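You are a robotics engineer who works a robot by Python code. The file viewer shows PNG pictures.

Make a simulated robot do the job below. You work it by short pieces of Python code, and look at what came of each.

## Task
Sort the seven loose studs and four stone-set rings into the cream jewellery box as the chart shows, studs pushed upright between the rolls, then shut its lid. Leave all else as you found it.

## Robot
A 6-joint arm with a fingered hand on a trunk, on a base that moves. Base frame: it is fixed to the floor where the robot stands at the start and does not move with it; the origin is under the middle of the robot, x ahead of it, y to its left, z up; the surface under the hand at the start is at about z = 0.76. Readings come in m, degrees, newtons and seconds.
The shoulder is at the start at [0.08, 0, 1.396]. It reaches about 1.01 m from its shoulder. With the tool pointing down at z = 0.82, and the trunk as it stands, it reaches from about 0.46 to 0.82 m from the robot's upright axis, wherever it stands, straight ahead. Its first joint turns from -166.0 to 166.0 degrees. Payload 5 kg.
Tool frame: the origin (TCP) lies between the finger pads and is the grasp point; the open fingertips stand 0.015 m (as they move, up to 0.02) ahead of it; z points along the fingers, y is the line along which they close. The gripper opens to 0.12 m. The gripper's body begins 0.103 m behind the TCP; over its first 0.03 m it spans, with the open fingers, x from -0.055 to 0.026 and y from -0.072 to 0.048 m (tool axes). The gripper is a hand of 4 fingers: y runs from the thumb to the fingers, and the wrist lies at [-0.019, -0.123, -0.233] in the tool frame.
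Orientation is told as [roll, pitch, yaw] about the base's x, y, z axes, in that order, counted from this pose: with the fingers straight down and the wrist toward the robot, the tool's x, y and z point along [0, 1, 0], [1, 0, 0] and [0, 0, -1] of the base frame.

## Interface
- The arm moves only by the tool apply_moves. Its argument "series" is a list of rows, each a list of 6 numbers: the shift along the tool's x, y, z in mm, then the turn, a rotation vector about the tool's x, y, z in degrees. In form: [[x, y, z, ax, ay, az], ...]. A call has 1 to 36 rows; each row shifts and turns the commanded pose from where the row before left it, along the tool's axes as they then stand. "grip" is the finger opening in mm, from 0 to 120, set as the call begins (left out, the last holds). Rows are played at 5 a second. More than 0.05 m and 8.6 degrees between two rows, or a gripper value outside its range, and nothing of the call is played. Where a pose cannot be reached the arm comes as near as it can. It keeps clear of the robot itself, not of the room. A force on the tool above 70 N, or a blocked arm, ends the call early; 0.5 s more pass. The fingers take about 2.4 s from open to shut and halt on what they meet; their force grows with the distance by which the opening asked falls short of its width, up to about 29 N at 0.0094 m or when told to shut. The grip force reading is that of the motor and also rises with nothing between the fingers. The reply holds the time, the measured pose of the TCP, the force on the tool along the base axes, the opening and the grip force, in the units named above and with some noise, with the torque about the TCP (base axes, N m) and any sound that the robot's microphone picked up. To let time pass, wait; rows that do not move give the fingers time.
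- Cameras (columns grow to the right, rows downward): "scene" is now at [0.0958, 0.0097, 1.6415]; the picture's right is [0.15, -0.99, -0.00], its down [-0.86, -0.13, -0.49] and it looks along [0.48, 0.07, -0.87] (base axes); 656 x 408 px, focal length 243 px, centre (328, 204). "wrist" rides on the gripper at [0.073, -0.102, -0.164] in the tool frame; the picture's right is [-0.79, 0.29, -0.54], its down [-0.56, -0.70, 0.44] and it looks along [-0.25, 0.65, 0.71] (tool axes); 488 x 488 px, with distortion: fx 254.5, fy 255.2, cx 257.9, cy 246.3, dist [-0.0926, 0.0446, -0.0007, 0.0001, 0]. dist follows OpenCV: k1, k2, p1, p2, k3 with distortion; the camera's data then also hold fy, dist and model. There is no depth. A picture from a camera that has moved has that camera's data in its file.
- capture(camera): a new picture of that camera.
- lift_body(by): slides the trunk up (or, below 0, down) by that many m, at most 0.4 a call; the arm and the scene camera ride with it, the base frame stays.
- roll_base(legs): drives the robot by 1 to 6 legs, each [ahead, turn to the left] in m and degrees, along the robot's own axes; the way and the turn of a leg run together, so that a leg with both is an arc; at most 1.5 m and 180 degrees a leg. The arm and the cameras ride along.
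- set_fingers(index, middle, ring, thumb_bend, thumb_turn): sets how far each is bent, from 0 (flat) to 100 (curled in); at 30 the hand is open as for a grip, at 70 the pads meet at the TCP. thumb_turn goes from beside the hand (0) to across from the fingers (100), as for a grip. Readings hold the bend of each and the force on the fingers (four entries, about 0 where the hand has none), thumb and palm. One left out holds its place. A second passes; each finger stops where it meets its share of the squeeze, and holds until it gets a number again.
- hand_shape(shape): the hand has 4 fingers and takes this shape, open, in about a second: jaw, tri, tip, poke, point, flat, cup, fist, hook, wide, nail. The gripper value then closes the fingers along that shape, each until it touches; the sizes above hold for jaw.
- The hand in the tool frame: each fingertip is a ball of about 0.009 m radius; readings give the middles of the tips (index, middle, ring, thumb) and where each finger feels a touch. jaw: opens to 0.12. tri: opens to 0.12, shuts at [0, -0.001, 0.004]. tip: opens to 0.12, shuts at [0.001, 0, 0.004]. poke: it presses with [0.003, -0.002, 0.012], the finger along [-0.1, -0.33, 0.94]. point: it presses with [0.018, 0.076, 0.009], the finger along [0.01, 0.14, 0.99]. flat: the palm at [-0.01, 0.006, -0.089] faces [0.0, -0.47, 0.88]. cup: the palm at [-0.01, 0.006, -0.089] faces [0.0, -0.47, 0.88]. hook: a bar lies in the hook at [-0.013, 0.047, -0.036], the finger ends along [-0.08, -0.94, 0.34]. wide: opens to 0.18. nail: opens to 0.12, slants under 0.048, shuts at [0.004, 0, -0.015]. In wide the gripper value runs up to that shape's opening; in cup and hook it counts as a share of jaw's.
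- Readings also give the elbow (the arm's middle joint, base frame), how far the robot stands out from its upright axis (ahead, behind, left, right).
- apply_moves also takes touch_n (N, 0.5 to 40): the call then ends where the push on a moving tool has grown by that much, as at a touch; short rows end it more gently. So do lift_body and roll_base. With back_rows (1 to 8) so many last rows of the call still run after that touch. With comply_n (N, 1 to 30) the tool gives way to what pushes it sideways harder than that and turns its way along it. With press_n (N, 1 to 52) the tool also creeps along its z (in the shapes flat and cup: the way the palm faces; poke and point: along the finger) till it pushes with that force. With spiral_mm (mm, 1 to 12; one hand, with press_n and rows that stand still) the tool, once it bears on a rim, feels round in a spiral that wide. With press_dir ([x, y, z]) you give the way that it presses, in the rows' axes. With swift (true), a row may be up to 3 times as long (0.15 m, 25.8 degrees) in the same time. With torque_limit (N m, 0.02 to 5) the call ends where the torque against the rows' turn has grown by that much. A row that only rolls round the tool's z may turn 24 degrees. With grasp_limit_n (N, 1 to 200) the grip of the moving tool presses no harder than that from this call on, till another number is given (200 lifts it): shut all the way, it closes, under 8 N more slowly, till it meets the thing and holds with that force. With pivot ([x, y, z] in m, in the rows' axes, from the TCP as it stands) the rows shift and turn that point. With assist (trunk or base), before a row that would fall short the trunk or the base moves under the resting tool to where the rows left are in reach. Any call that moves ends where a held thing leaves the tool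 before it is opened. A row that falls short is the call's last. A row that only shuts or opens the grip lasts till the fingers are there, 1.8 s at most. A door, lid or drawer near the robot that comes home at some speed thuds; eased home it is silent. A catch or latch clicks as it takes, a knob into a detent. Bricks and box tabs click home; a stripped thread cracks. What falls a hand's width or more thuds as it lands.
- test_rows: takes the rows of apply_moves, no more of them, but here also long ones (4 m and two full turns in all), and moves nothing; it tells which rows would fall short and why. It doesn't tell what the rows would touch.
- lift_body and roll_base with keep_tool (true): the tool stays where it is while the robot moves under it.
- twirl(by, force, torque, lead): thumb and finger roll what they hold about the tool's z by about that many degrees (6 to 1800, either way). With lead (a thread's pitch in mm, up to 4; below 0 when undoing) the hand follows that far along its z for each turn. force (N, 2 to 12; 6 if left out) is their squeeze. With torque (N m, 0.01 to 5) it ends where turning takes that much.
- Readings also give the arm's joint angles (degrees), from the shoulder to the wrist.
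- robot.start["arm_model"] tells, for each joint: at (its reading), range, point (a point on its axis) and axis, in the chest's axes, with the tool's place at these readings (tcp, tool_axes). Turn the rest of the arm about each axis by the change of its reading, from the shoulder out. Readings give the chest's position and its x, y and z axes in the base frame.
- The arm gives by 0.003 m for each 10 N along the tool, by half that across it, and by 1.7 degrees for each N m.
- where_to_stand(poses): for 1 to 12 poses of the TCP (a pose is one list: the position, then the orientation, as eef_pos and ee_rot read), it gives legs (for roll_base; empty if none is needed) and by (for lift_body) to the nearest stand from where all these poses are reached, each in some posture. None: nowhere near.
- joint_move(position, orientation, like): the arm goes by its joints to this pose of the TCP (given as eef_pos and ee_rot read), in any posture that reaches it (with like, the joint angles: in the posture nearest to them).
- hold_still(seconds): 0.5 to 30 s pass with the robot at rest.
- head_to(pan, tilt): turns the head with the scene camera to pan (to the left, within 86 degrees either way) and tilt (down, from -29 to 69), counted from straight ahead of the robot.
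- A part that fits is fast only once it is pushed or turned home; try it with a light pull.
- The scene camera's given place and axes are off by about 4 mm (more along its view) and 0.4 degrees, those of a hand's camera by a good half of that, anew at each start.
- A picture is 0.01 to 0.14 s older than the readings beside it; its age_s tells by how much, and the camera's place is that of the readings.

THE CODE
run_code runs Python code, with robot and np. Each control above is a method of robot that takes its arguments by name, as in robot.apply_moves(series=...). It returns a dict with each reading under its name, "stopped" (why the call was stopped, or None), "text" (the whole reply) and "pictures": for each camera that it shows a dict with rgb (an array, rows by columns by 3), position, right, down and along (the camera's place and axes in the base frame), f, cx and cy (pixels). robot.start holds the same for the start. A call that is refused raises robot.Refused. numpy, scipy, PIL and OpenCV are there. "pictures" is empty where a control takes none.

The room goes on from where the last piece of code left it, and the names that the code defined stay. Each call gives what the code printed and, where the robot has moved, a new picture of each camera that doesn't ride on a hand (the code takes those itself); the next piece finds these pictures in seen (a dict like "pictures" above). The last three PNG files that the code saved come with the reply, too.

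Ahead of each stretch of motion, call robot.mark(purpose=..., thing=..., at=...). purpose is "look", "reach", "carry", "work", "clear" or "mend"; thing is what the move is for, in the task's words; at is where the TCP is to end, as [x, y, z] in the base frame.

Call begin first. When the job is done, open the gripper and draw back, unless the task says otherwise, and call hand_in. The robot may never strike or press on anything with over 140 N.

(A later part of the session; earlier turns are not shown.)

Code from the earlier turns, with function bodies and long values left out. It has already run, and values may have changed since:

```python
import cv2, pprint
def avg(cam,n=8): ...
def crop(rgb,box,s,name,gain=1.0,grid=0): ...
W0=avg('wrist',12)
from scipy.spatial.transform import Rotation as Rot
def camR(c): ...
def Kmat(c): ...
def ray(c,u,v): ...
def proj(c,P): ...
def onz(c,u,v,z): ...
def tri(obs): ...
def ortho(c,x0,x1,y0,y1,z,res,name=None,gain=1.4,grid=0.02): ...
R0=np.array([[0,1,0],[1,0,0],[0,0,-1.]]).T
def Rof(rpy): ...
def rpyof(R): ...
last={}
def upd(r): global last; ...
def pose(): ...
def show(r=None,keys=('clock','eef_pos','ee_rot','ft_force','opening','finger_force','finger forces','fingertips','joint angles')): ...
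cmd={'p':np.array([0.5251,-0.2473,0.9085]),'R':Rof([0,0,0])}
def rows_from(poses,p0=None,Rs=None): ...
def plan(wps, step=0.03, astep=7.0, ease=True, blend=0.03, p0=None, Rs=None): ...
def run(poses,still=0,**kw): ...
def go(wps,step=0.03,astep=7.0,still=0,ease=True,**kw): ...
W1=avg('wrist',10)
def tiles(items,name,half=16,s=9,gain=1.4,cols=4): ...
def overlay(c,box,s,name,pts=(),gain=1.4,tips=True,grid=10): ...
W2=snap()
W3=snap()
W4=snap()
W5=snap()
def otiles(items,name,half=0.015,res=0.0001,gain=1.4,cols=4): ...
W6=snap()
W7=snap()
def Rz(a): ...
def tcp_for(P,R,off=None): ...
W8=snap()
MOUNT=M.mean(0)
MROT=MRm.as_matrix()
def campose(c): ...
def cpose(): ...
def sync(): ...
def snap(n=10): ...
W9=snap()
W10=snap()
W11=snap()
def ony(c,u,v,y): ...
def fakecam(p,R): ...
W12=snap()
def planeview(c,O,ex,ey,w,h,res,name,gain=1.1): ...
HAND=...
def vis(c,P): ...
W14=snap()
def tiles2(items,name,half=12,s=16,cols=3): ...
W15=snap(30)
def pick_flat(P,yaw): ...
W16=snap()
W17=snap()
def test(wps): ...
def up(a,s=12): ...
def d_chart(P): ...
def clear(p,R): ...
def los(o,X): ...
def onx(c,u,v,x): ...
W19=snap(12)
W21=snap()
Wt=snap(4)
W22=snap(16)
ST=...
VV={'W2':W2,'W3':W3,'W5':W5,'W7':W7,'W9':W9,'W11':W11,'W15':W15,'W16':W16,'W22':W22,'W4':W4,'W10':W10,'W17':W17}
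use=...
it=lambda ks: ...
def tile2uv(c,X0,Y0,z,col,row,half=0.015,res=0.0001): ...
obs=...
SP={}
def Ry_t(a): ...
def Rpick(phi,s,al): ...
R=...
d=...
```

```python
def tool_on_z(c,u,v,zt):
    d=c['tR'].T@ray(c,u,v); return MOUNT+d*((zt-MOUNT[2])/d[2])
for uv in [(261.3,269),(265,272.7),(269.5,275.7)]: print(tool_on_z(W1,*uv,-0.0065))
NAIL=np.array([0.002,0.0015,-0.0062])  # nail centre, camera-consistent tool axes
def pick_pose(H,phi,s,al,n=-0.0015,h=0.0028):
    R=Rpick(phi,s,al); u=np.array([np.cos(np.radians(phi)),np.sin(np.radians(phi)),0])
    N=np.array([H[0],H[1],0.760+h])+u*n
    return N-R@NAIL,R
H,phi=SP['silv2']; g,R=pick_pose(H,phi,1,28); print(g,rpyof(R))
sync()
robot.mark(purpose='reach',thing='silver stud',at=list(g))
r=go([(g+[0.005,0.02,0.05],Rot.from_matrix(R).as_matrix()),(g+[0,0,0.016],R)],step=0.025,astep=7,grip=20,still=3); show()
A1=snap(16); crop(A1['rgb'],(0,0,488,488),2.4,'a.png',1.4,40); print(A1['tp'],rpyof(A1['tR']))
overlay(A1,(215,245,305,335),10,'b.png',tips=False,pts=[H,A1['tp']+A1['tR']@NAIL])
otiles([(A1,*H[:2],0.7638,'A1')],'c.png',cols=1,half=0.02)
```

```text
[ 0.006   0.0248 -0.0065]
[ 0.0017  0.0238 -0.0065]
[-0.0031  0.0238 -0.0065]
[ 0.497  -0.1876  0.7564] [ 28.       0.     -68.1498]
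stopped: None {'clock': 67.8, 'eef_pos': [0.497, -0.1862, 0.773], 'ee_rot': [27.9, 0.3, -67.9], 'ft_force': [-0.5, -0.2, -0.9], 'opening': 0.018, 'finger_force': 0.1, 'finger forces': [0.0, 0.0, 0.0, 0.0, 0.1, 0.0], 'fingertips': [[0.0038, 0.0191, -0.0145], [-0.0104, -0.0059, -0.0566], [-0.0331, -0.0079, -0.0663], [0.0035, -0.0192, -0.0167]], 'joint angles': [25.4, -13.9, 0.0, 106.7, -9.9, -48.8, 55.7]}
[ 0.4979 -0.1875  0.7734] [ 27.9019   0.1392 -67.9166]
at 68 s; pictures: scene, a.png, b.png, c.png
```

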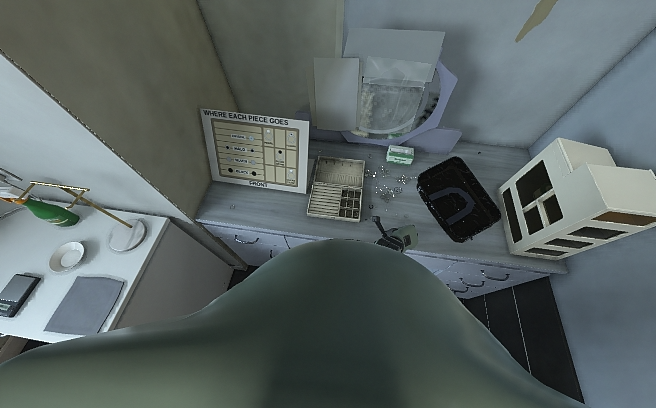

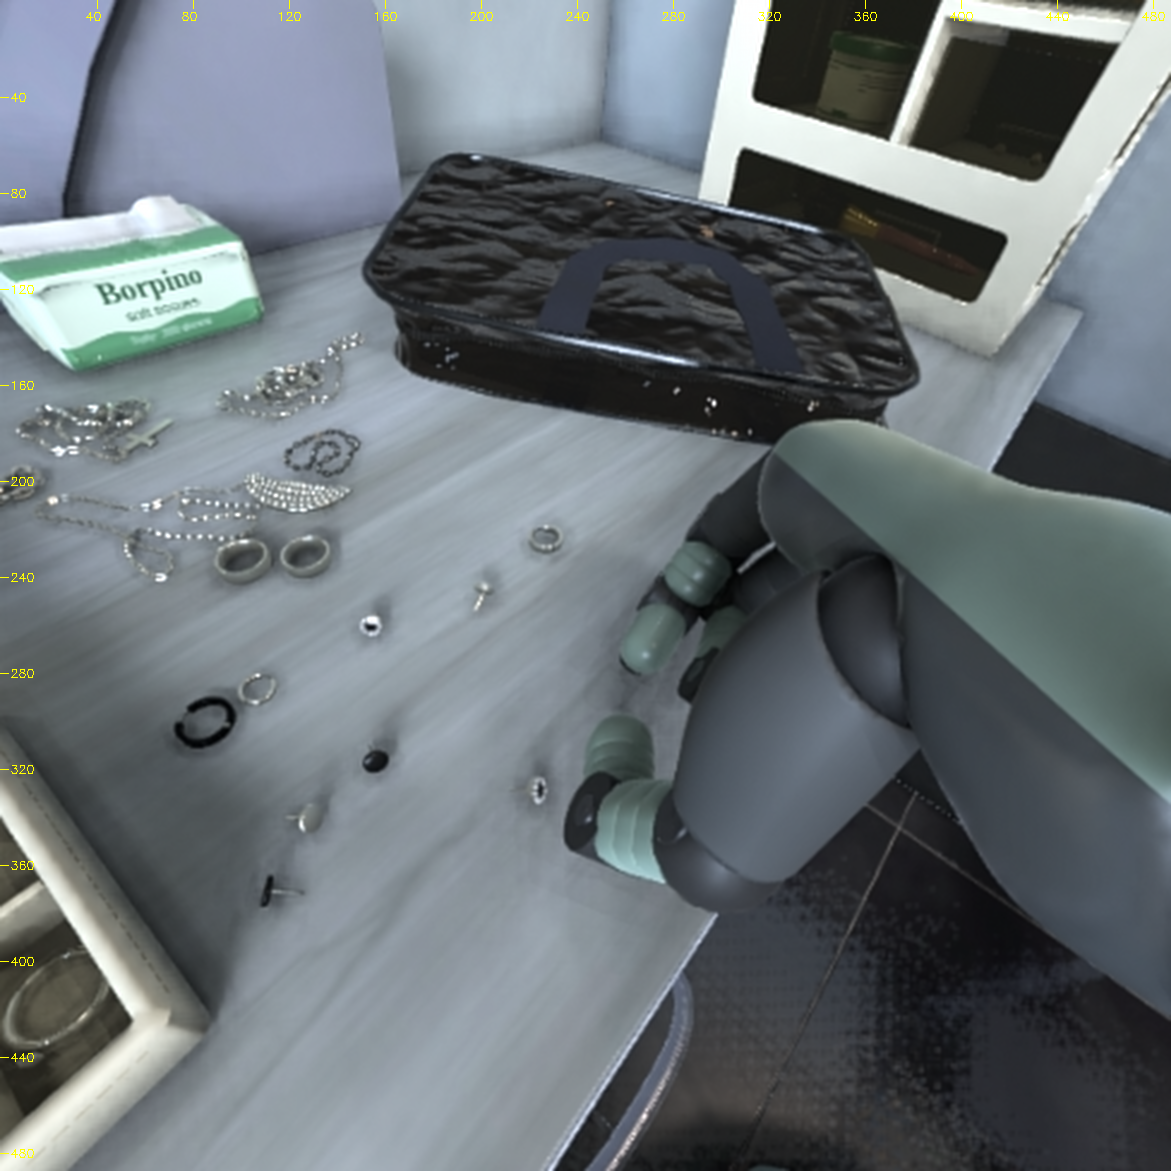

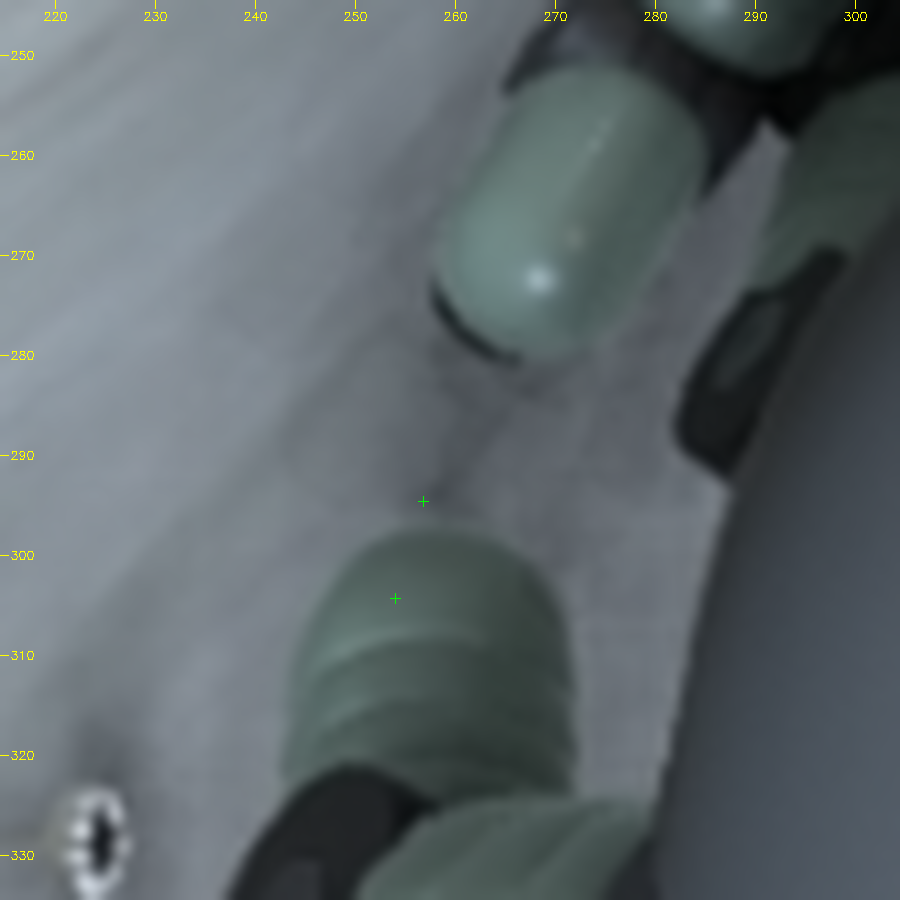

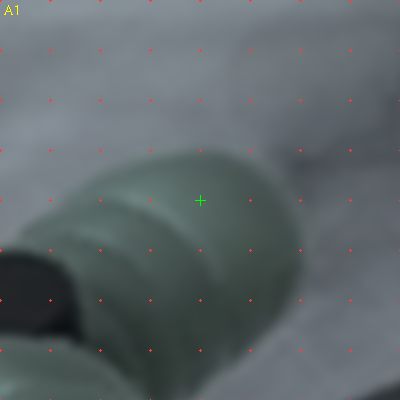

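```python
def opatch(c,P,half=0.014,res=0.0002):
    xs=np.arange(half,-half-1e-9,-res); X,Y=np.meshgrid(P[0]+xs,P[1]+xs,indexing='ij'); Q=np.stack([X.ravel(),Y.ravel(),np.full(X.size,P[2])],1)
    q=(Q-np.array(c['position']))@camR(c); xn=q[:,0]/q[:,2]; yn=q[:,1]/q[:,2]; k=np.array(c['dist']); r2=xn**2+yn**2; f=1+k[0]*r2+k[1]*r2**2
    xd=xn*f+2*k[2]*xn*yn+k[3]*(r2+2*xn**2); yd=yn*f+k[2]*(r2+2*yn**2)+2*k[3]*xn*yn
    u=(c['f']*xd+c['cx']).reshape(X.shape).astype(np.float32); v=(c['fy']*yd+c['cy']).reshape(X.shape).astype(np.float32)
    return cv2.remap(np.asarray(c['rgb'],np.float32).mean(2),u,v,cv2.INTER_CUBIC),X,Y
def visr(c,P,m=10):
    uv=proj(c,P)[0]; q=(np.array(P)-c['position'])@camR(c)
    return q[2]>0 and m<uv[0]<488-m and m<uv[1]<488-m and cv2.pointPolygonTest(HAND,(float(uv[0]),float(uv[1])),True)<-m*0.6
def darkc(c,P,rad=0.008,thr=0.5):
    P=np.array(P,float)
    for it in range(3):
        a,X,Y=opatch(c,P,0.018 if rad>0.01 else 0.014); m=np.hypot(X-P[0],Y-P[1])<rad; bg=np.percentile(a[m],70); lo=np.percentile(a[m],2)
        w=np.clip((lo+(bg-lo)*(thr+0.15)-a)/((bg-lo)*0.3),0,1)*m
        P[0]=(w*X).sum()/w.sum();P[1]=(w*Y).sum()/w.sum()
    return P,lo/bg
def ringc(c,P,r,sign=1):
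    a,X,Y=opatch(c,P,0.018); a=np.minimum(a,np.percentile(a,97)); g=sign*(cv2.GaussianBlur(a,(0,0),2)-cv2.GaussianBlur(a,(0,0),7))
    n=int(r/0.0002)+6; yy,xx=np.mgrid[-n:n+1,-n:n+1]; K=np.exp(-(np.hypot(xx,yy)-r/0.0002)**2/8).astype(np.float32)
    s=cv2.filter2D(g,-1,K); s[np.hypot(X-P[0],Y-P[1])>0.006]=-1e9; i=np.unravel_index(s.argmax(),s.shape)
    return np.array([X[i],Y[i],P[2]]),s[i]/K.sum()
def crossc(c,P):
    a,X,Y=opatch(c,P,0.018); g=cv2.GaussianBlur(a,(0,0),3)-cv2.GaussianBlur(a,(0,0),9); n=a.shape[0]//2
    sel=np.r_[n-60:n-20,n+20:n+60]; px=g[:,sel].mean(1); py=g[sel,:].mean(0)
    i=n-30+px[n-30:n+30].argmax(); j=n-30+py[n-30:n+30].argmax()
    return np.array([X[i,0],Y[0,j],P[2]]),min(px[i],py[j])
ALL={'W0':W0,'W1':W1,'W2':W2,'W3':W3,'W5':W5,'W6':W6,'W7':W7,'W8':W8,'W9':W9,'W10':W10,'W11':W11,'W12':W12,'W14':W14,'W15':W15,'W16':W16,'W17':W17,'W19':W19,'W21':W21,'W22':W22,'A1':A1}
F={'b1':[0.540,-0.0796,0.7638],'b2':[0.5495,-0.1242,0.7638],'bh':[0.6025,-0.0965,0.762],'sh':[0.6022,-0.115,0.761],'r2':[0.5825,-0.239,0.7635],'bd':[0.644,-0.160,0.7665],
'c00':[0.571,0.006,0.7818],'c01':[0.571,-0.0215,0.7818],'c10':[0.618,0.0065,0.7818],'c11':[0.618,-0.021,0.7818]}
OB=[]
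for k,c in ALL.items():
    s=k
    for f,P in F.items():
        if not visr(c,P,14): continue
        if f in('b1','b2'): Q,q=darkc(c,P); ok=q<0.45
        elif f=='bh': Q,q=ringc(c,P,0.008,-1); ok=q>3
        elif f=='sh': Q,q=ringc(c,P,0.0055); ok=q>2
        elif f=='r2': Q,q=ringc(c,P,0.0065); ok=q>3
        elif f=='bd': Q,q=ringc(c,P,0.009); ok=q>3
        else:
            Q,q=crossc(c,P); ok=q>6
            if k in('W0','W1','W2','W3','W5','W6'): f=f+'a'
            elif k in('W7','W8','W9','W10'): f=f+'b'
        if ok: OB.append((k,f,proj(c,Q)[0])); s+=' %s(%.1f,%.1f)'%(f,*((Q-P)[:2]*1000))
    print(s)
```

```text
W0 b1(0.4,-0.5) b2(0.5,-1.0) bh(0.6,0.8) r2(-0.2,0.6) bd(-1.2,-0.4) c00a(-1.4,0.4) c01a(-1.4,0.2) c10a(-1.6,0.0) c11a(-1.6,0.0)
W1 b2(-0.3,-3.3) bh(-0.6,-1.0) sh(0.4,0.2) r2(-1.2,-0.8) bd(-2.6,-2.2)
W2 b2(1.1,-3.1) bh(0.6,-0.6) sh(1.8,0.8) r2(-0.2,-0.2) bd(-1.4,-1.6)
W3 b2(-0.0,-2.4) bh(-0.6,-0.2) sh(0.8,1.6) r2(-1.2,0.6) bd(-2.6,-1.0)
W5 b1(-0.0,-0.3) b2(0.3,-0.6) bh(0.4,1.4) sh(0.6,0.0) r2(-1.0,0.4) bd(-1.4,0.4) c00a(-2.0,0.6) c01a(-1.8,0.6)
W6 bh(0.2,0.2) sh(0.6,-1.6) bd(-1.6,-1.0) c00a(-2.2,-0.4) c01a(-2.0,-0.4)
W7 b1(1.1,0.4) b2(1.3,0.3) r2(-0.2,2.2) c00b(-0.8,0.8) c01b(-0.8,0.8) c10b(-1.2,0.4)
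W8 b1(0.5,0.9) b2(-0.4,-0.4) bh(-0.2,1.8) sh(2.4,5.4) bd(-2.4,0.4) c00b(-1.8,1.2) c01b(-1.8,1.4) c10b(-2.2,0.8) c11b(-2.2,0.8)
W9 b1(0.6,-0.7) b2(-0.5,-1.5) bh(-0.2,0.2) sh(1.8,1.4) bd(-3.0,-1.2) c00b(-1.4,0.2) c01b(-1.4,0.0) c10b(-1.8,-0.6) c11b(-1.8,-0.6)
W10 b1(0.7,-0.1) b2(1.0,-0.1) r2(-0.2,1.6) c00b(-1.2,1.2) c10b(-1.4,0.8)
W11 b1(0.6,0.8) b2(1.1,0.7) r2(-0.4,2.0) c00(2.0,1.0) c01(2.4,1.0) c10(1.8,1.2) c11(2.2,1.2)
W12 c10(-1.0,2.2)
W14 bh(-0.8,3.8) sh(-0.2,2.4) bd(-3.0,3.2) c00(0.4,1.8) c01(0.8,2.0)
W15 b1(-0.1,1.5) b2(1.5,-0.4) bh(0.2,3.0) sh(0.2,3.4) c00(1.4,1.6) c01(1.8,1.4) c10(1.2,1.4) c11(1.6,1.6)
W16 b1(-0.2,0.6) b2(1.4,-1.3) bh(0.0,2.2) c00(1.2,0.6) c01(1.6,0.6) c10(1.2,0.8) c11(1.4,0.6)
W17 r2(0.0,0.4) c00(2.6,-0.2) c01(3.0,-0.2) c10(2.6,0.2) c11(3.0,0.2)
W19 bd(-1.0,-2.0)
W21 r2(-1.8,2.8) c00(0.6,0.0) c01(1.0,0.2) c10(0.0,0.2) c11(0.4,0.4)
W22 r2(-1.2,0.6) c00(1.4,-1.2) c01(1.6,-1.2) c10(1.0,-0.8) c11(1.4,-0.8)
A1 b1(-2.7,-4.5) b2(-2.5,-4.8) bh(-2.2,-3.0) sh(-0.8,-3.0) r2(-2.6,-4.4) bd(-3.2,-4.4)
at 68 s; pictures: none, as the robot has not moved
```

```python
from scipy.optimize import least_squares
from scipy.sparse import lil_matrix
def fproj(pos,C,P):
    q=(np.atleast_2d(P)-pos)@C; xn=q[:,0]/q[:,2]; yn=q[:,1]/q[:,2]; k=W0['dist']; r2=xn**2+yn**2; f=1+k[0]*r2+k[1]*r2**2
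    return np.stack([254.5*(xn*f+2*k[2]*xn*yn+k[3]*(r2+2*xn**2))+257.9,255.2*(yn*f+k[2]*(r2+2*yn**2)+2*k[3]*xn*yn)+246.3],1)
def BA(ALL,OB,F,x0=None):
    vs=[k for k in ALL if any(o[0]==k for o in OB)]; fs=sorted({o[1] for o in OB}); P0=np.array([F[f if f in F else f[:-1]] for f in fs])
    def unpack(x): return x[:3],x[3:6],x[6:6+6*len(vs)].reshape(-1,6),P0+x[6+6*len(vs):].reshape(-1,3)/1000
    def cams(x):
        dt,dr,N,P=unpack(x); out={}
        for k,n in zip(vs,N):
            c=ALL[k]; Rn=Rot.from_rotvec(n[3:],degrees=True).as_matrix(); R=Rn@c['tR']
            out[k]=(np.array(c['position'])+n[:3]/1000+R@dt/1000,R@Rot.from_rotvec(dr,degrees=True).as_matrix()@MROT)
        return out
    def res(x):
        dt,dr,N,P=unpack(x); C=cams(x); r=[]
        for k,f,uv in OB: r+=list((fproj(*C[k],P[fs.index(f)])[0]-uv)/0.35)
        r+=list(dt/2.5)+list(dr/0.25)+list((N/np.array([.7,.7,.7,.08,.08,.08])).ravel())
        for f in ('b1','b2'): r.append((P[fs.index(f)][2]-0.7637)/0.0004)
        zc=[P[i][2] for i,f in enumerate(fs) if f[0]=='c' and f[1] in '01']; r+=list((np.array(zc)-np.mean(zc))/0.0002)
        return np.array(r)
    s=least_squares(res,np.zeros(6+6*len(vs)+3*len(fs)),loss='soft_l1',f_scale=1.5)
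    dt,dr,N,P=unpack(s.x); cov=np.linalg.inv(s.jac.T@s.jac)
    return dt,dr,dict(zip(vs,N)),dict(zip(fs,P)),cams(s.x),np.sqrt(np.diag(cov))[:6],s
OB2=[o for o in OB if not(o[0]=='W8' and o[1]=='sh')]
dt,dr,N,P,C,sd,s=BA(ALL,OB2,F); print(dt,dr,sd,np.sqrt(np.mean(s.fun[:2*len(OB2)]**2))*0.35)
for k,v in N.items(): print(k,v.round(2))
for k,v in P.items(): print(k,v)
```

```text
[ 0.785  -4.0409 -0.3078] [-0.1121 -0.1998  0.0099] [0.6488 0.7174 0.5235 0.1268 0.0944 0.084 ] 0.2731009861863461
W0 [-0.34 -0.15  0.15 -0.    0.02  0.01]
W1 [ 0.52  0.73  0.4   0.05 -0.04  0.  ]
W2 [-0.6   0.26  0.56  0.01  0.01  0.01]
W3 [ 0.2  -0.43  0.73 -0.   -0.02 -0.02]
W5 [ 0.27 -0.34 -0.5   0.02 -0.    0.02]
W6 [ 0.55  0.33 -0.71  0.06  0.    0.01]
W7 [-0.63  0.09  0.56 -0.04  0.03 -0.  ]
W8 [-0.05 -0.7   0.05 -0.01 -0.01  0.  ]
W9 [-0.07  0.43 -0.   -0.02 -0.02  0.07]
W10 [-0.26 -0.47 -0.16 -0.01  0.01 -0.05]
W11 [-0.31 -0.87 -0.03 -0.03  0.02  0.  ]
W12 [ 0.43  0.46  0.07  0.03 -0.03  0.04]
W14 [ 0.24 -0.15  0.23 -0.02 -0.02 -0.  ]
W15 [-0.3  -0.07 -0.11 -0.01  0.   -0.03]
W16 [-0.08  0.76 -0.36  0.03  0.   -0.06]
W17 [-0.57 -0.48 -0.8  -0.02  0.04  0.  ]
W19 [ 0.15  0.19 -0.07  0.01 -0.01  0.  ]
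W21 [ 0.12 -0.26  0.62 -0.04 -0.02 -0.01]
W22 [-0.03  0.49  0.13 -0.   -0.    0.02]
A1 [ 0.8   0.13 -0.42  0.05  0.01 -0.  ]
b1 [ 0.5367 -0.0804  0.764 ]
b2 [ 0.5469 -0.1261  0.7633]
bd [ 0.6396 -0.1609  0.7663]
bh [ 0.5997 -0.0959  0.7617]
c00 [0.5692 0.0055 0.7816]
c00a [0.5657 0.0062 0.7815]
c00b [0.5662 0.0064 0.7815]
c01 [ 0.5696 -0.0221  0.7816]
c01a [ 0.5659 -0.0214  0.7815]
c01b [ 0.5661 -0.0213  0.7816]
c10 [0.6162 0.0062 0.7815]
c10a [0.6127 0.0063 0.7816]
c10b [0.6131 0.0065 0.7816]
c11 [ 0.6166 -0.0214  0.7815]
c11a [ 0.6128 -0.0211  0.7816]
c11b [ 0.6132 -0.021   0.7816]
r2 [ 0.5782 -0.2388  0.7644]
sh [ 0.599  -0.1142  0.7627]
at 68 s; pictures: none, as the robot has not moved
```

```python
DT=dt/1000; DR=Rot.from_rotvec(dr,degrees=True).as_matrix(); LM={k:v for k,v in P.items() if k[-1] not in 'ab' or k in('bd',)}
CM=MOUNT+DT; CR=DR@MROT   # true camera in the tool frame
def mkcam(c,pos,Cm):
    d=dict(c); d['position']=pos; d['right'],d['down'],d['along']=Cm.T; d['tR']=Cm@CR.T; d['tp']=pos-d['tR']@CM; d['raw']=c; return d
def corr(c): return mkcam(c,c['tp']+c['tR']@CM,c['tR']@CR)
B={k:mkcam(ALL[k],*C[k]) for k in C}
def tool_on_z(c,u,v,zt):
    d=c['tR'].T@ray(c,u,v); return CM+d*((zt-CM[2])/d[2])
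for uv in [(257.8,273),(261.5,277.5),(266.3,280.8)]: print(tool_on_z(B['A1'],*uv,-0.0065))
for k in ('W3','W9','W16'): print(k,B[k]['tp'])
SP={}
for k,L in obs.items():
    A=[];H=[]
    for v,h,t in L:
        c=VV[v]; Hh=onz(B[v],*tile2uv(c,*ST[k],0.764,*h),0.7637); T=onz(B[v],*tile2uv(c,*ST[k],0.764,*t),0.7604); d=T-Hh
        A.append((np.degrees(np.arctan2(d[1],d[0])),np.hypot(d[0],d[1])*1000)); H.append(Hh)
    A=np.array(A); SP[k]=(np.mean(H,0),A[:,0].mean()); print(k,np.mean(H,0),np.std(H,0)*1000,A[:,0].mean())
print(B['A1']['tp'],cmd['p'],last['eef_pos'])
def refine(c,use=None,verbose=True):
    c=corr(c); O=[]
    for f,Pp in LM.items():
        if use is not None and f not in use: continue
        if not visr(c,Pp,14): continue
        if f in('b1','b2'): Q,q=darkc(c,Pp); ok=q<0.45
        elif f=='bh': Q,q=ringc(c,Pp,0.008,-1); ok=q>3
        elif f=='sh': continue
        elif f=='r2': Q,q=ringc(c,Pp,0.0065); ok=q>3
        elif f=='bd': Q,q=ringc(c,Pp,0.009); ok=q>3
        else: Q,q=crossc(c,Pp); ok=q>6
        if ok and np.linalg.norm(Q-Pp)<0.004: O.append((f,Pp,proj(c,Q)[0]))
    def res(x):
        Rn=Rot.from_rotvec(x[3:],degrees=True).as_matrix()
        return np.r_[np.concatenate([(fproj(c['position']+x[:3]/1000,Rn@camR(c),Pp)[0]-uv)/0.35 for f,Pp,uv in O]) if O else [],x/np.array([.7,.7,.7,.06,.06,.06])]
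    s=least_squares(res,np.zeros(6),loss='soft_l1',f_scale=1.5); x=s.x
    if verbose: print('refine',[o[0] for o in O],x[:3].round(2),(s.fun[:-6]*0.35).round(1))
    return mkcam(c['raw'],c['position']+x[:3]/1000,Rot.from_rotvec(x[3:],degrees=True).as_matrix()@camR(c))
```

```text
[ 0.0076  0.0162 -0.0065]
[ 0.0031  0.0145 -0.0065]
[-0.002   0.0144 -0.0065]
W3 [ 0.5659 -0.2823  0.7542]
W9 [ 0.5195 -0.2393  0.7548]
W16 [ 0.659  -0.1081  0.7538]
black1 [ 0.5367 -0.0805  0.7637] [0.2874 0.3545 0.    ] -134.81027564844067
silv1 [ 0.5451 -0.1005  0.7637] [0.3076 0.3396 0.    ] 31.195669408127177
black2 [ 0.5463 -0.1252  0.7637] [0.2361 0.4456 0.    ] -16.65159417749242
halo1 [ 0.5921 -0.1572  0.7637] [0.459 0.514 0.   ] -50.46109097416172
crys [ 0.5755 -0.1996  0.7637] [0.5075 0.9492 0.    ] 114.00444960087222
halo2 [ 0.501  -0.153   0.7637] [0.3204 0.5685 0.    ] 31.408265880114424
silv2 [ 0.4943 -0.1889  0.7637] [0.1723 0.5416 0.    ] 22.000304792139747
[ 0.4986 -0.1872  0.7729] [ 0.497  -0.1876  0.7724] [0.497, -0.1862, 0.773]
at 68 s; pictures: none, as the robot has not moved
```

```python
NAIL=np.array([0.003,-0.0015,-0.006])
def shift_to(est,g,R=None):
    # command that brings the estimated actual pose est to g
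    return cmd['p']+(g-est)
H,phi=SP['silv2']; g,R=pick_pose(H,phi,1,28,n=-0.0015,h=0.0028); print(g)
t=shift_to(B['A1']['tp'],g)
r=go([(t+[0,0,0.008],R),(t+[0,0,0.002],R)],step=0.005,ease=False,still=2); show()
A2=refine(snap(16)); print(A2['tp'],A2['tp']+A2['tR']@NAIL)
overlay(A2,(230,265,290,325),15,'a.png',tips=False,pts=[H,A2['tp']+A2['tR']@NAIL],gain=1.8)
```

```text
[ 0.4937 -0.1908  0.7561]
stopped: None {'clock': 69.1, 'eef_pos': [0.4914, -0.1901, 0.7576], 'ee_rot': [27.9, 0.3, -67.9], 'ft_force': [-0.2, 0.2, 0.2], 'opening': 0.018, 'finger_force': 0.0, 'finger forces': [0.0, 0.0, 0.1, 0.1, 0.0, 0.1], 'fingertips': [[0.0038, 0.0191, -0.0145], [-0.0104, -0.0059, -0.0566], [-0.0331, -0.0079, -0.0663], [0.0035, -0.0192, -0.0167]], 'joint angles': [26.4, -14.2, 0.0, 104.5, -9.4, -46.2, 54.9]}
refine ['b1', 'b2', 'bd', 'bh', 'r2'] [0.17 0.16 0.01] [ 0.   0.1  0.2 -0.6 -0.   0.2 -0.2  0.1 -0.1  0.1]
[ 0.4937 -0.1902  0.7588] [ 0.493  -0.1889  0.7655]
at 69 s; pictures: scene, a.png
```

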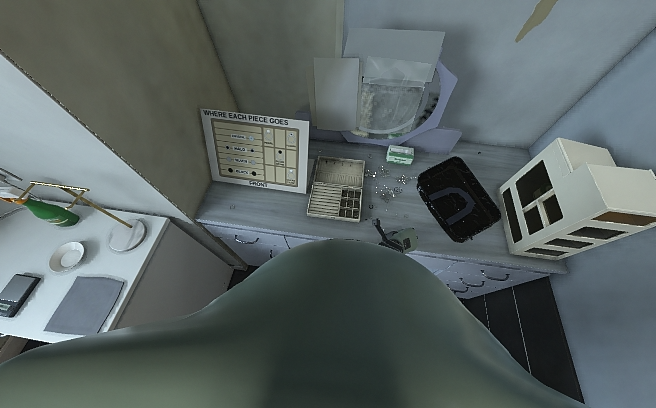

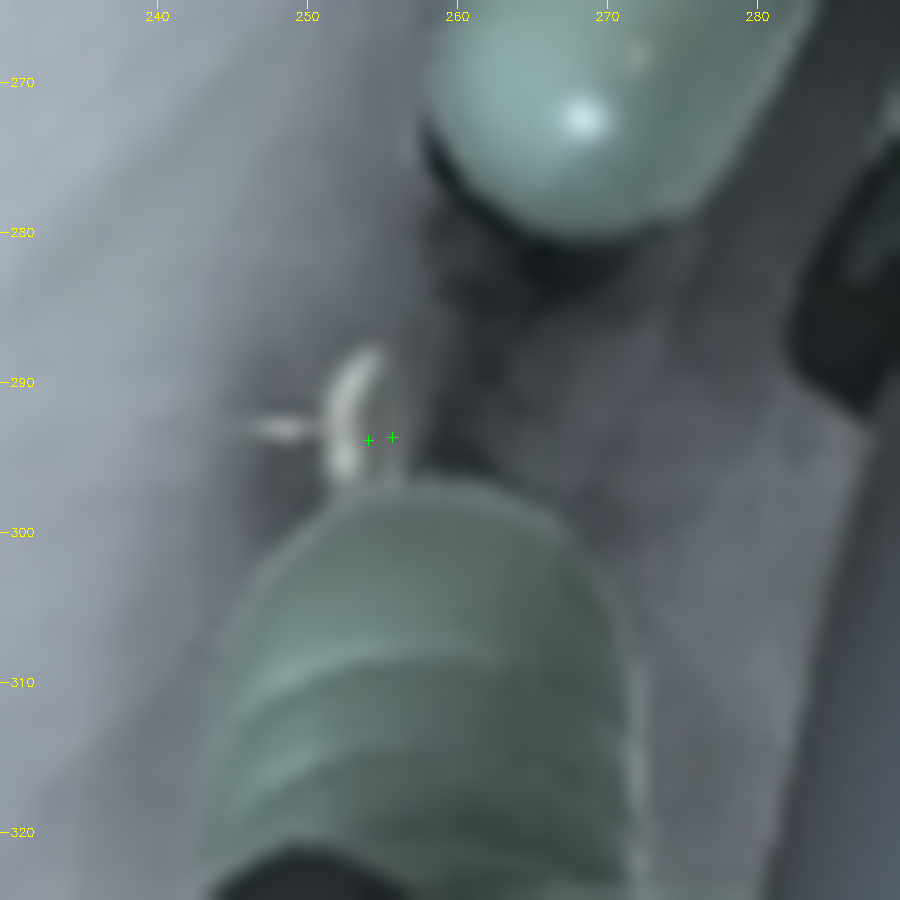

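```python
r=go([(cmd['p']+[0,-0.0005,-0.0029],R)],step=0.001,ease=False,still=2); show(); print(r.get('touch'),r.get('mean force'))
A3=refine(snap(10)); print(A3['tp']+A3['tR']@NAIL)
overlay(A3,(230,265,290,325),15,'a.png',tips=False,pts=[H,A3['tp']+A3['tR']@NAIL],gain=1.8)
```

```text
stopped: None {'clock': 70.2, 'eef_pos': [0.4927, -0.1905, 0.755], 'ee_rot': [27.9, 0.3, -67.9], 'ft_force': [0.1, 1.3, 2.0], 'opening': 0.018, 'finger_force': 0.0, 'finger forces': [0.4, 0.0, 0.0, 0.1, 1.6, 0.1], 'fingertips': [[0.0038, 0.0191, -0.0145], [-0.0104, -0.0059, -0.0566], [-0.0331, -0.0079, -0.0663], [0.0035, -0.0192, -0.0167]], 'joint angles': [26.6, -14.0, 0.0, 104.0, -9.3, -45.7, 54.7]}
[[-0.0011, 0.0135, -0.0062], None, None, [-0.0021, -0.0127, -0.0059]] [0.13, 0.28, 1.39]
refine ['b1', 'b2', 'bd', 'bh', 'r2'] [ 0.48 -0.94  0.28] [-0.   0.   0.3 -0.7 -0.   0.1 -0.1  0.3 -0.2 -0.1]
[ 0.4929 -0.1899  0.7628]
at 70 s; pictures: scene, a.png
```

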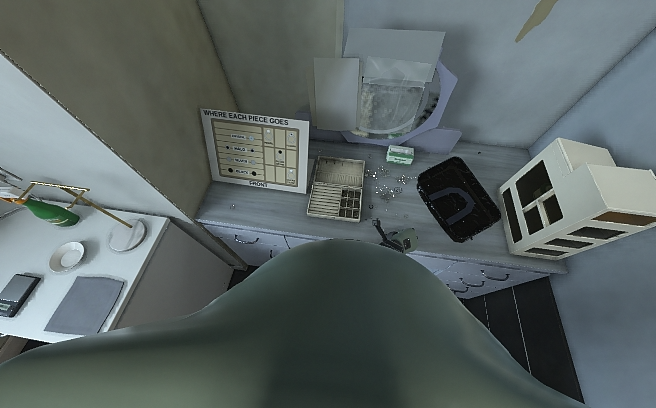

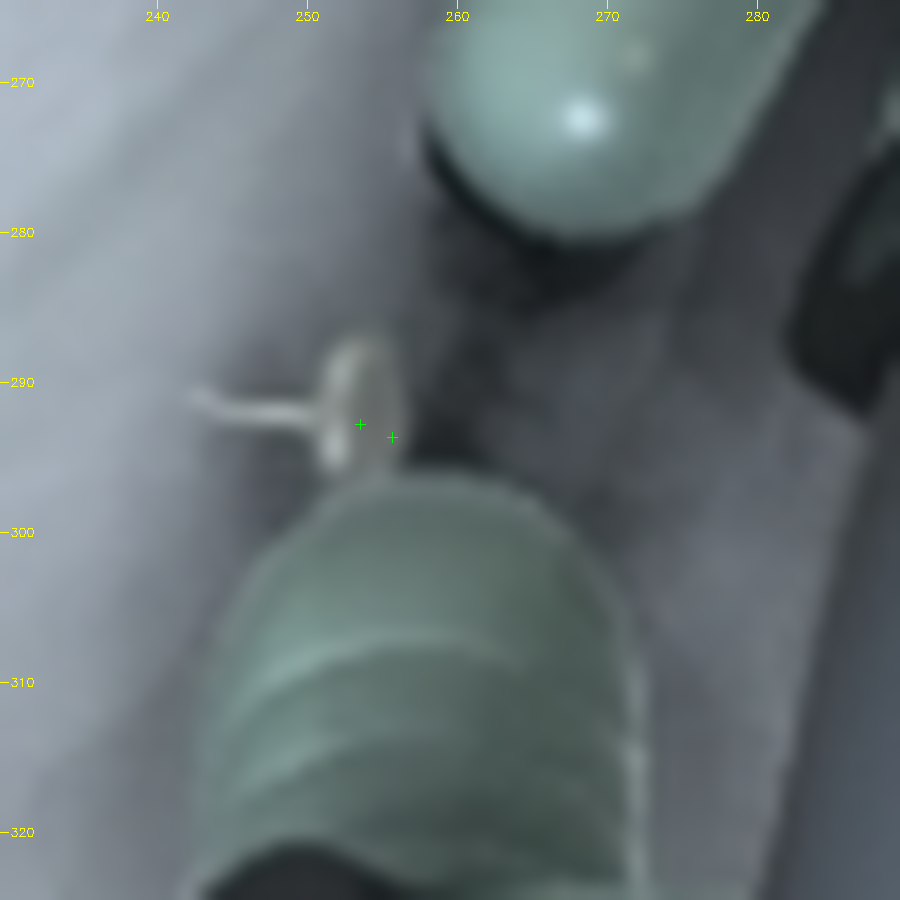

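```python
r=run([],still=4,grip=0,grasp_limit_n=3); show(); print(r.get('touch'),r.get('mean force'))
A4=corr(snap(10))
overlay(A4,(230,265,290,325),15,'a.png',tips=False,pts=[A4['tp']+A4['tR']@NAIL],gain=1.8)
```

```text
stopped: None {'clock': 71.5, 'eef_pos': [0.4926, -0.1905, 0.7551], 'ee_rot': [27.9, 0.3, -67.9], 'ft_force': [-0.3, 0.2, 2.5], 'opening': 0.0, 'finger_force': 2.7, 'finger forces': [0.0, 0.0, 0.0, 0.0, 0.0, 0.0], 'fingertips': [[0.0058, 0.0081, -0.0145], [-0.0104, -0.0059, -0.0566], [-0.0331, -0.0079, -0.0663], [0.0031, -0.0088, -0.0169]], 'joint angles': [26.6, -14.1, 0.0, 104.0, -9.3, -45.8, 54.7]}
None [-0.25, 0.43, 1.64]
at 72 s; pictures: scene, a.png
```

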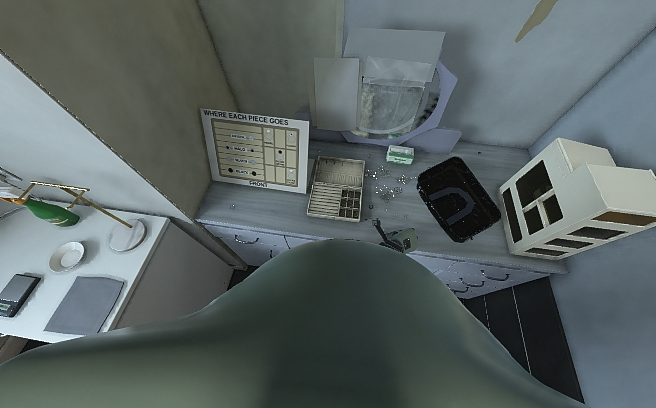

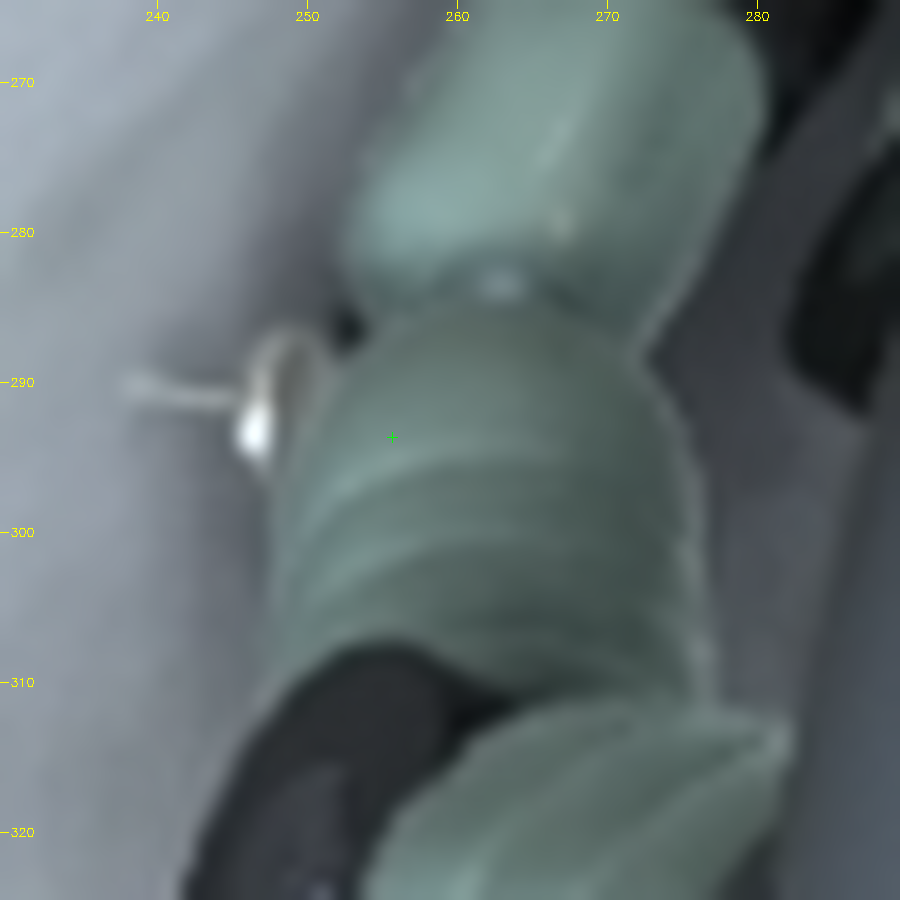

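```python
Hn=onz(A3,249.0,291.3,0.7637); Tn=onz(A3,237.8,289.9,0.7604); print(Hn,Tn,np.degrees(np.arctan2(*(Tn-Hn)[1::-1])),np.linalg.norm(Tn-Hn))
print(onz(A3,253.6,291.9,0.7637),onz(A3,242.3,290.8,0.7604))
print('nail corner shut',tool_on_z(A4,252.3,286.5,-0.0065))
g,R=pick_pose(Hn,phi,1,28,n=0.0005,h=0.0046); d=g-A3['tp']; print(d)
robot.mark(purpose='mend',thing='silver stud',at=list(g))
p0=cmd['p'].copy()
r=run([(p0+[0,0,0.001],R),(p0+[0,0,0.002],R),(p0+[0,0,0.002],R),(p0+d*[.5,.5,1],R),(p0+d,R)],still=2,grip=14); show()
A5=refine(snap(12)); print(A5['tp']+A5['tR']@NAIL)
overlay(A5,(230,265,290,325),15,'a.png',tips=False,pts=[Hn,A5['tp']+A5['tR']@NAIL],gain=1.8)
```

```text
[ 0.4978 -0.1875  0.7637] [ 0.5063 -0.1841  0.7604] 21.922394130675798 0.009706789367600731
[ 0.4948 -0.1895  0.7637] [ 0.5031 -0.1859  0.7604]
nail corner shut [ 0.008   0.0021 -0.0065]
[0.0054 0.0026 0.0018]
stopped: None {'clock': 73.2, 'eef_pos': [0.4984, -0.1876, 0.7568], 'ee_rot': [27.9, 0.3, -67.9], 'ft_force': [-0.1, -0.6, -0.2], 'opening': 0.0131, 'finger_force': 0.1, 'finger forces': [0.0, 0.0, 0.0, 0.0, 0.1, 0.0], 'fingertips': [[0.0049, 0.0155, -0.0143], [-0.0109, -0.0047, -0.0555], [-0.0331, -0.0079, -0.0663], [0.0033, -0.0171, -0.0177]], 'joint angles': [25.5, -13.6, 0.0, 103.8, -10.3, -46.2, 56.1]}
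refine ['b1', 'b2', 'bd', 'bh', 'r2'] [ 2.33 -1.22  0.81] [-0.1 -0.1  0.2 -0.6 -0.   0.  -0.1  0.   0.   0.2]
[ 0.4985 -0.187   0.7638]
at 73 s; pictures: scene, a.png
```

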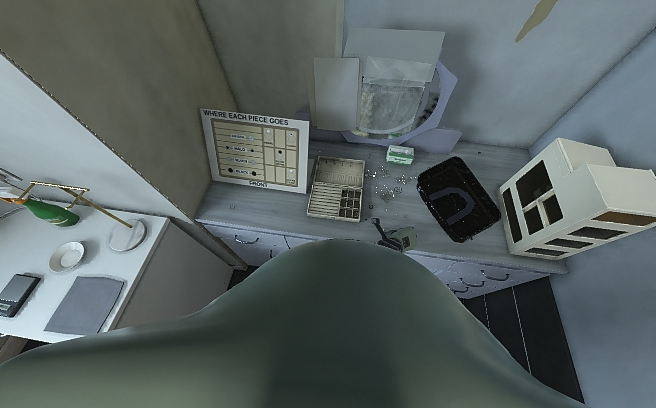

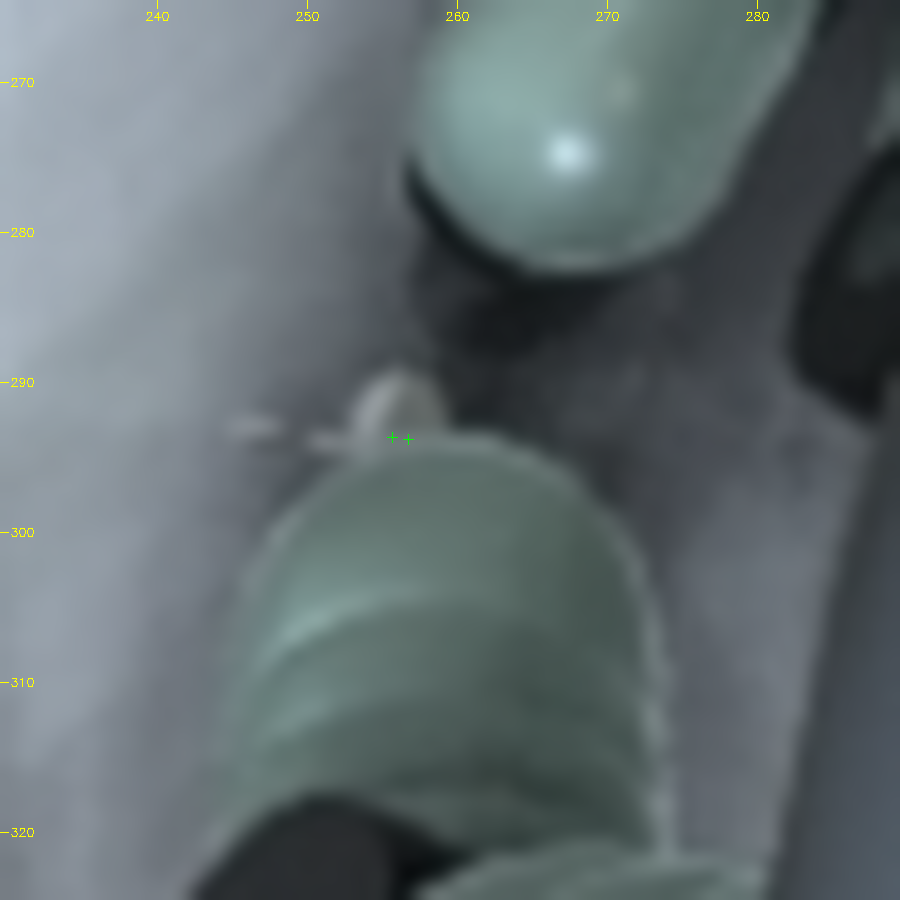

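```python
robot.mark(purpose='reach',thing='silver stud',at=list(g))
r=run([],still=4,grip=0,grasp_limit_n=2); show(); print(r.get('touch'),r.get('mean force'))
A6=corr(snap(10))
overlay(A6,(230,265,290,325),15,'a.png',tips=False,pts=[A6['tp']+A6['tR']@NAIL],gain=1.8)
```

```text
stopped: None {'clock': 74.9, 'eef_pos': [0.4984, -0.1876, 0.7567], 'ee_rot': [27.9, 0.3, -67.9], 'ft_force': [0.1, 0.5, -0.4], 'opening': 0.0, 'finger_force': 2.1, 'finger forces': [0.0, 0.0, 0.0, 0.1, 0.0, 0.0], 'fingertips': [[0.0059, 0.0063, -0.0148], [-0.0124, -0.0046, -0.0595], [-0.0324, -0.0071, -0.0691], [0.0034, -0.0096, -0.0166]], 'joint angles': [25.5, -13.6, 0.0, 103.8, -10.2, -46.2, 56.1]}
None [-0.1, -0.08, 0.08]
at 75 s; pictures: scene, a.png
```

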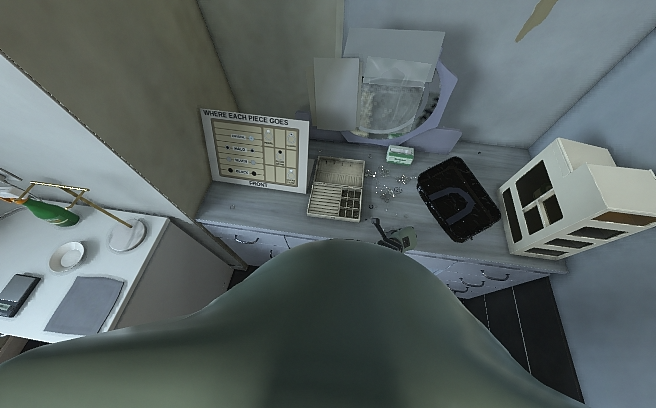

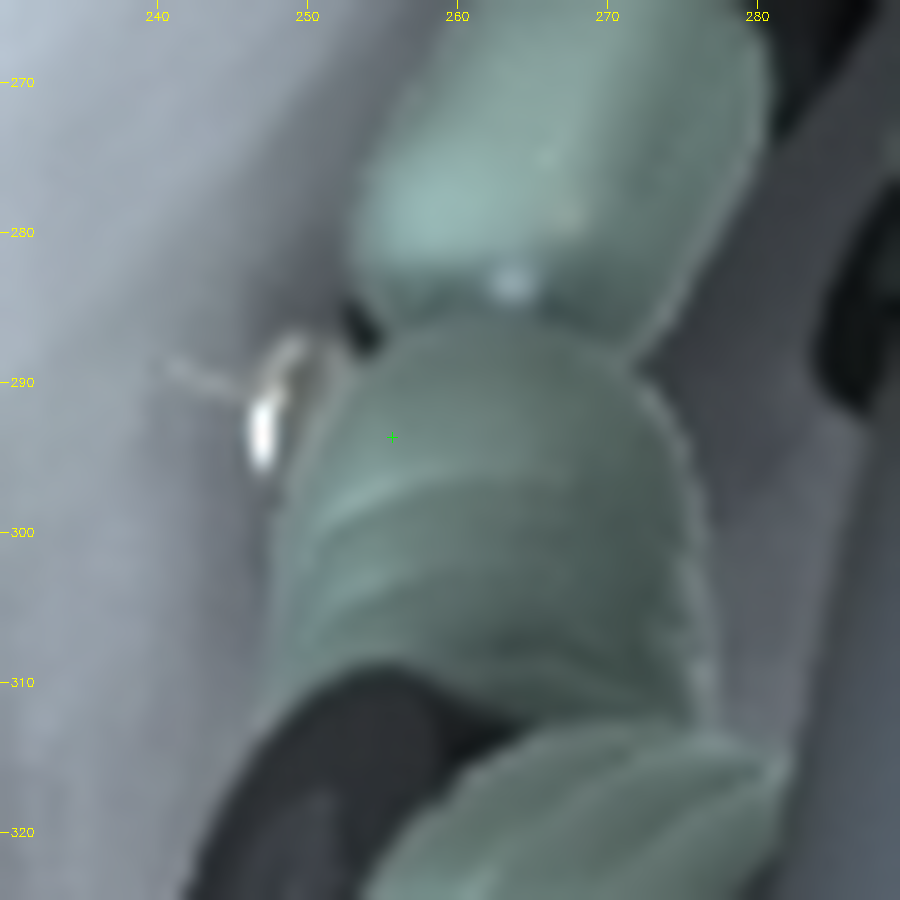

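```python
def stud_from(c,h,t):
    Hn=onz(c,*h,0.7637); Tn=onz(c,*t,0.7604); d=Tn-Hn; return Hn,np.degrees(np.arctan2(d[1],d[0])),np.linalg.norm(d)
Hn,ph,L=stud_from(A5,(249.3,291.8),(239.3,288.3)); print(Hn,ph,L)
phi=ph
g,Rn=pick_pose(Hn,phi,1,28,n=0.0025,h=0.0028); d=g-A5['tp']; print(d)
robot.mark(purpose='mend',thing='silver stud',at=list(g))
p0=cmd['p'].copy(); dR=Rn@R.T; R=Rn
r=run([(p0,cmd['R']),(p0,cmd['R']),(p0+d*[.5,.5,0],Rof([0,0,0])@R0.T@R),(p0+d*[1,1,0],R)],still=2,grip=16); show()
A7=refine(snap(12)); print(A7['tp']+A7['tR']@NAIL,rpyof(A7['tR']))
overlay(A7,(230,265,290,325),15,'a.png',tips=False,pts=[Hn,A7['tp']+A7['tR']@NAIL],gain=1.8)
```

```text
[ 0.5032 -0.1849  0.7637] 8.32237320017745 0.009736725100433956
[ 0.0069  0.0023 -0.001 ]
Traceback (most recent call last):
  File "code54", line 9, in <module>
    r=run([(p0,cmd['R']),(p0,cmd['R']),(p0+d*[.5,.5,0],Rof([0,0,0])@R0.T@R),(p0+d*[1,1,0],R)],still=2,grip=16); show()
  File "code5", line 36, in run
    r=upd(robot.apply_moves(series=rows,**kw))
          ~~~~~~~~~~~~~~~~~^^^^^^^^^^^^^^^^^^
Refused: row 3 steps farther than a row can; nothing moved
at 75 s; pictures: scene
```

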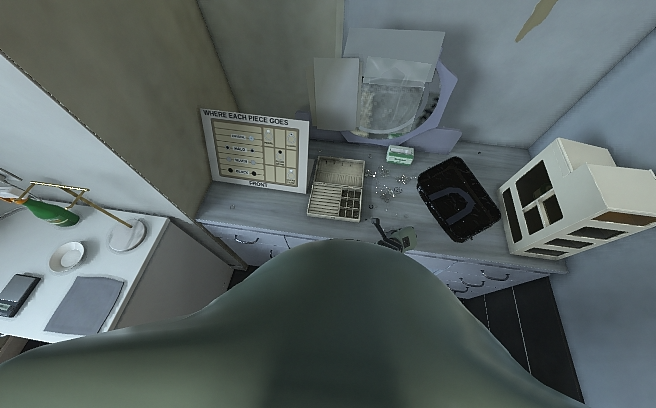

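```python
ps=[(p0,cmd['R'])]*2+plan([(p0+d*[1,1,0],R)],step=0.003,astep=5,ease=False)
r=run(ps,still=2,grip=16); show()
A7=refine(snap(12)); print(A7['tp']+A7['tR']@NAIL,rpyof(A7['tR']))
overlay(A7,(230,265,290,325),15,'a.png',tips=False,pts=[Hn,A7['tp']+A7['tR']@NAIL],gain=1.8)
```

```text
stopped: None {'clock': 77.1, 'eef_pos': [0.5035, -0.1868, 0.7567], 'ee_rot': [28.3, 0.2, -82.1], 'ft_force': [-0.1, -0.4, -0.5], 'opening': 0.0155, 'finger_force': 0.0, 'finger forces': [0.1, 0.1, 0.1, 0.0, 0.0, 0.0], 'fingertips': [[0.0052, 0.0164, -0.0154], [-0.0122, -0.0051, -0.0563], [-0.0332, -0.009, -0.0651], [0.0023, -0.0181, -0.017]], 'joint angles': [16.4, -12.1, 0.0, 102.5, -28.9, -54.1, 84.8]}
refine ['b1', 'b2', 'bd', 'bh', 'r2'] [ 0.93 -1.24  0.12] [-0.3 -0.   0.3 -0.9  0.3  0.1 -0.1  0.2 -0.1  0.1]
[ 0.5056 -0.186   0.7647] [ 28.2172   0.1405 -82.0361]
at 77 s; pictures: scene, a.png
```

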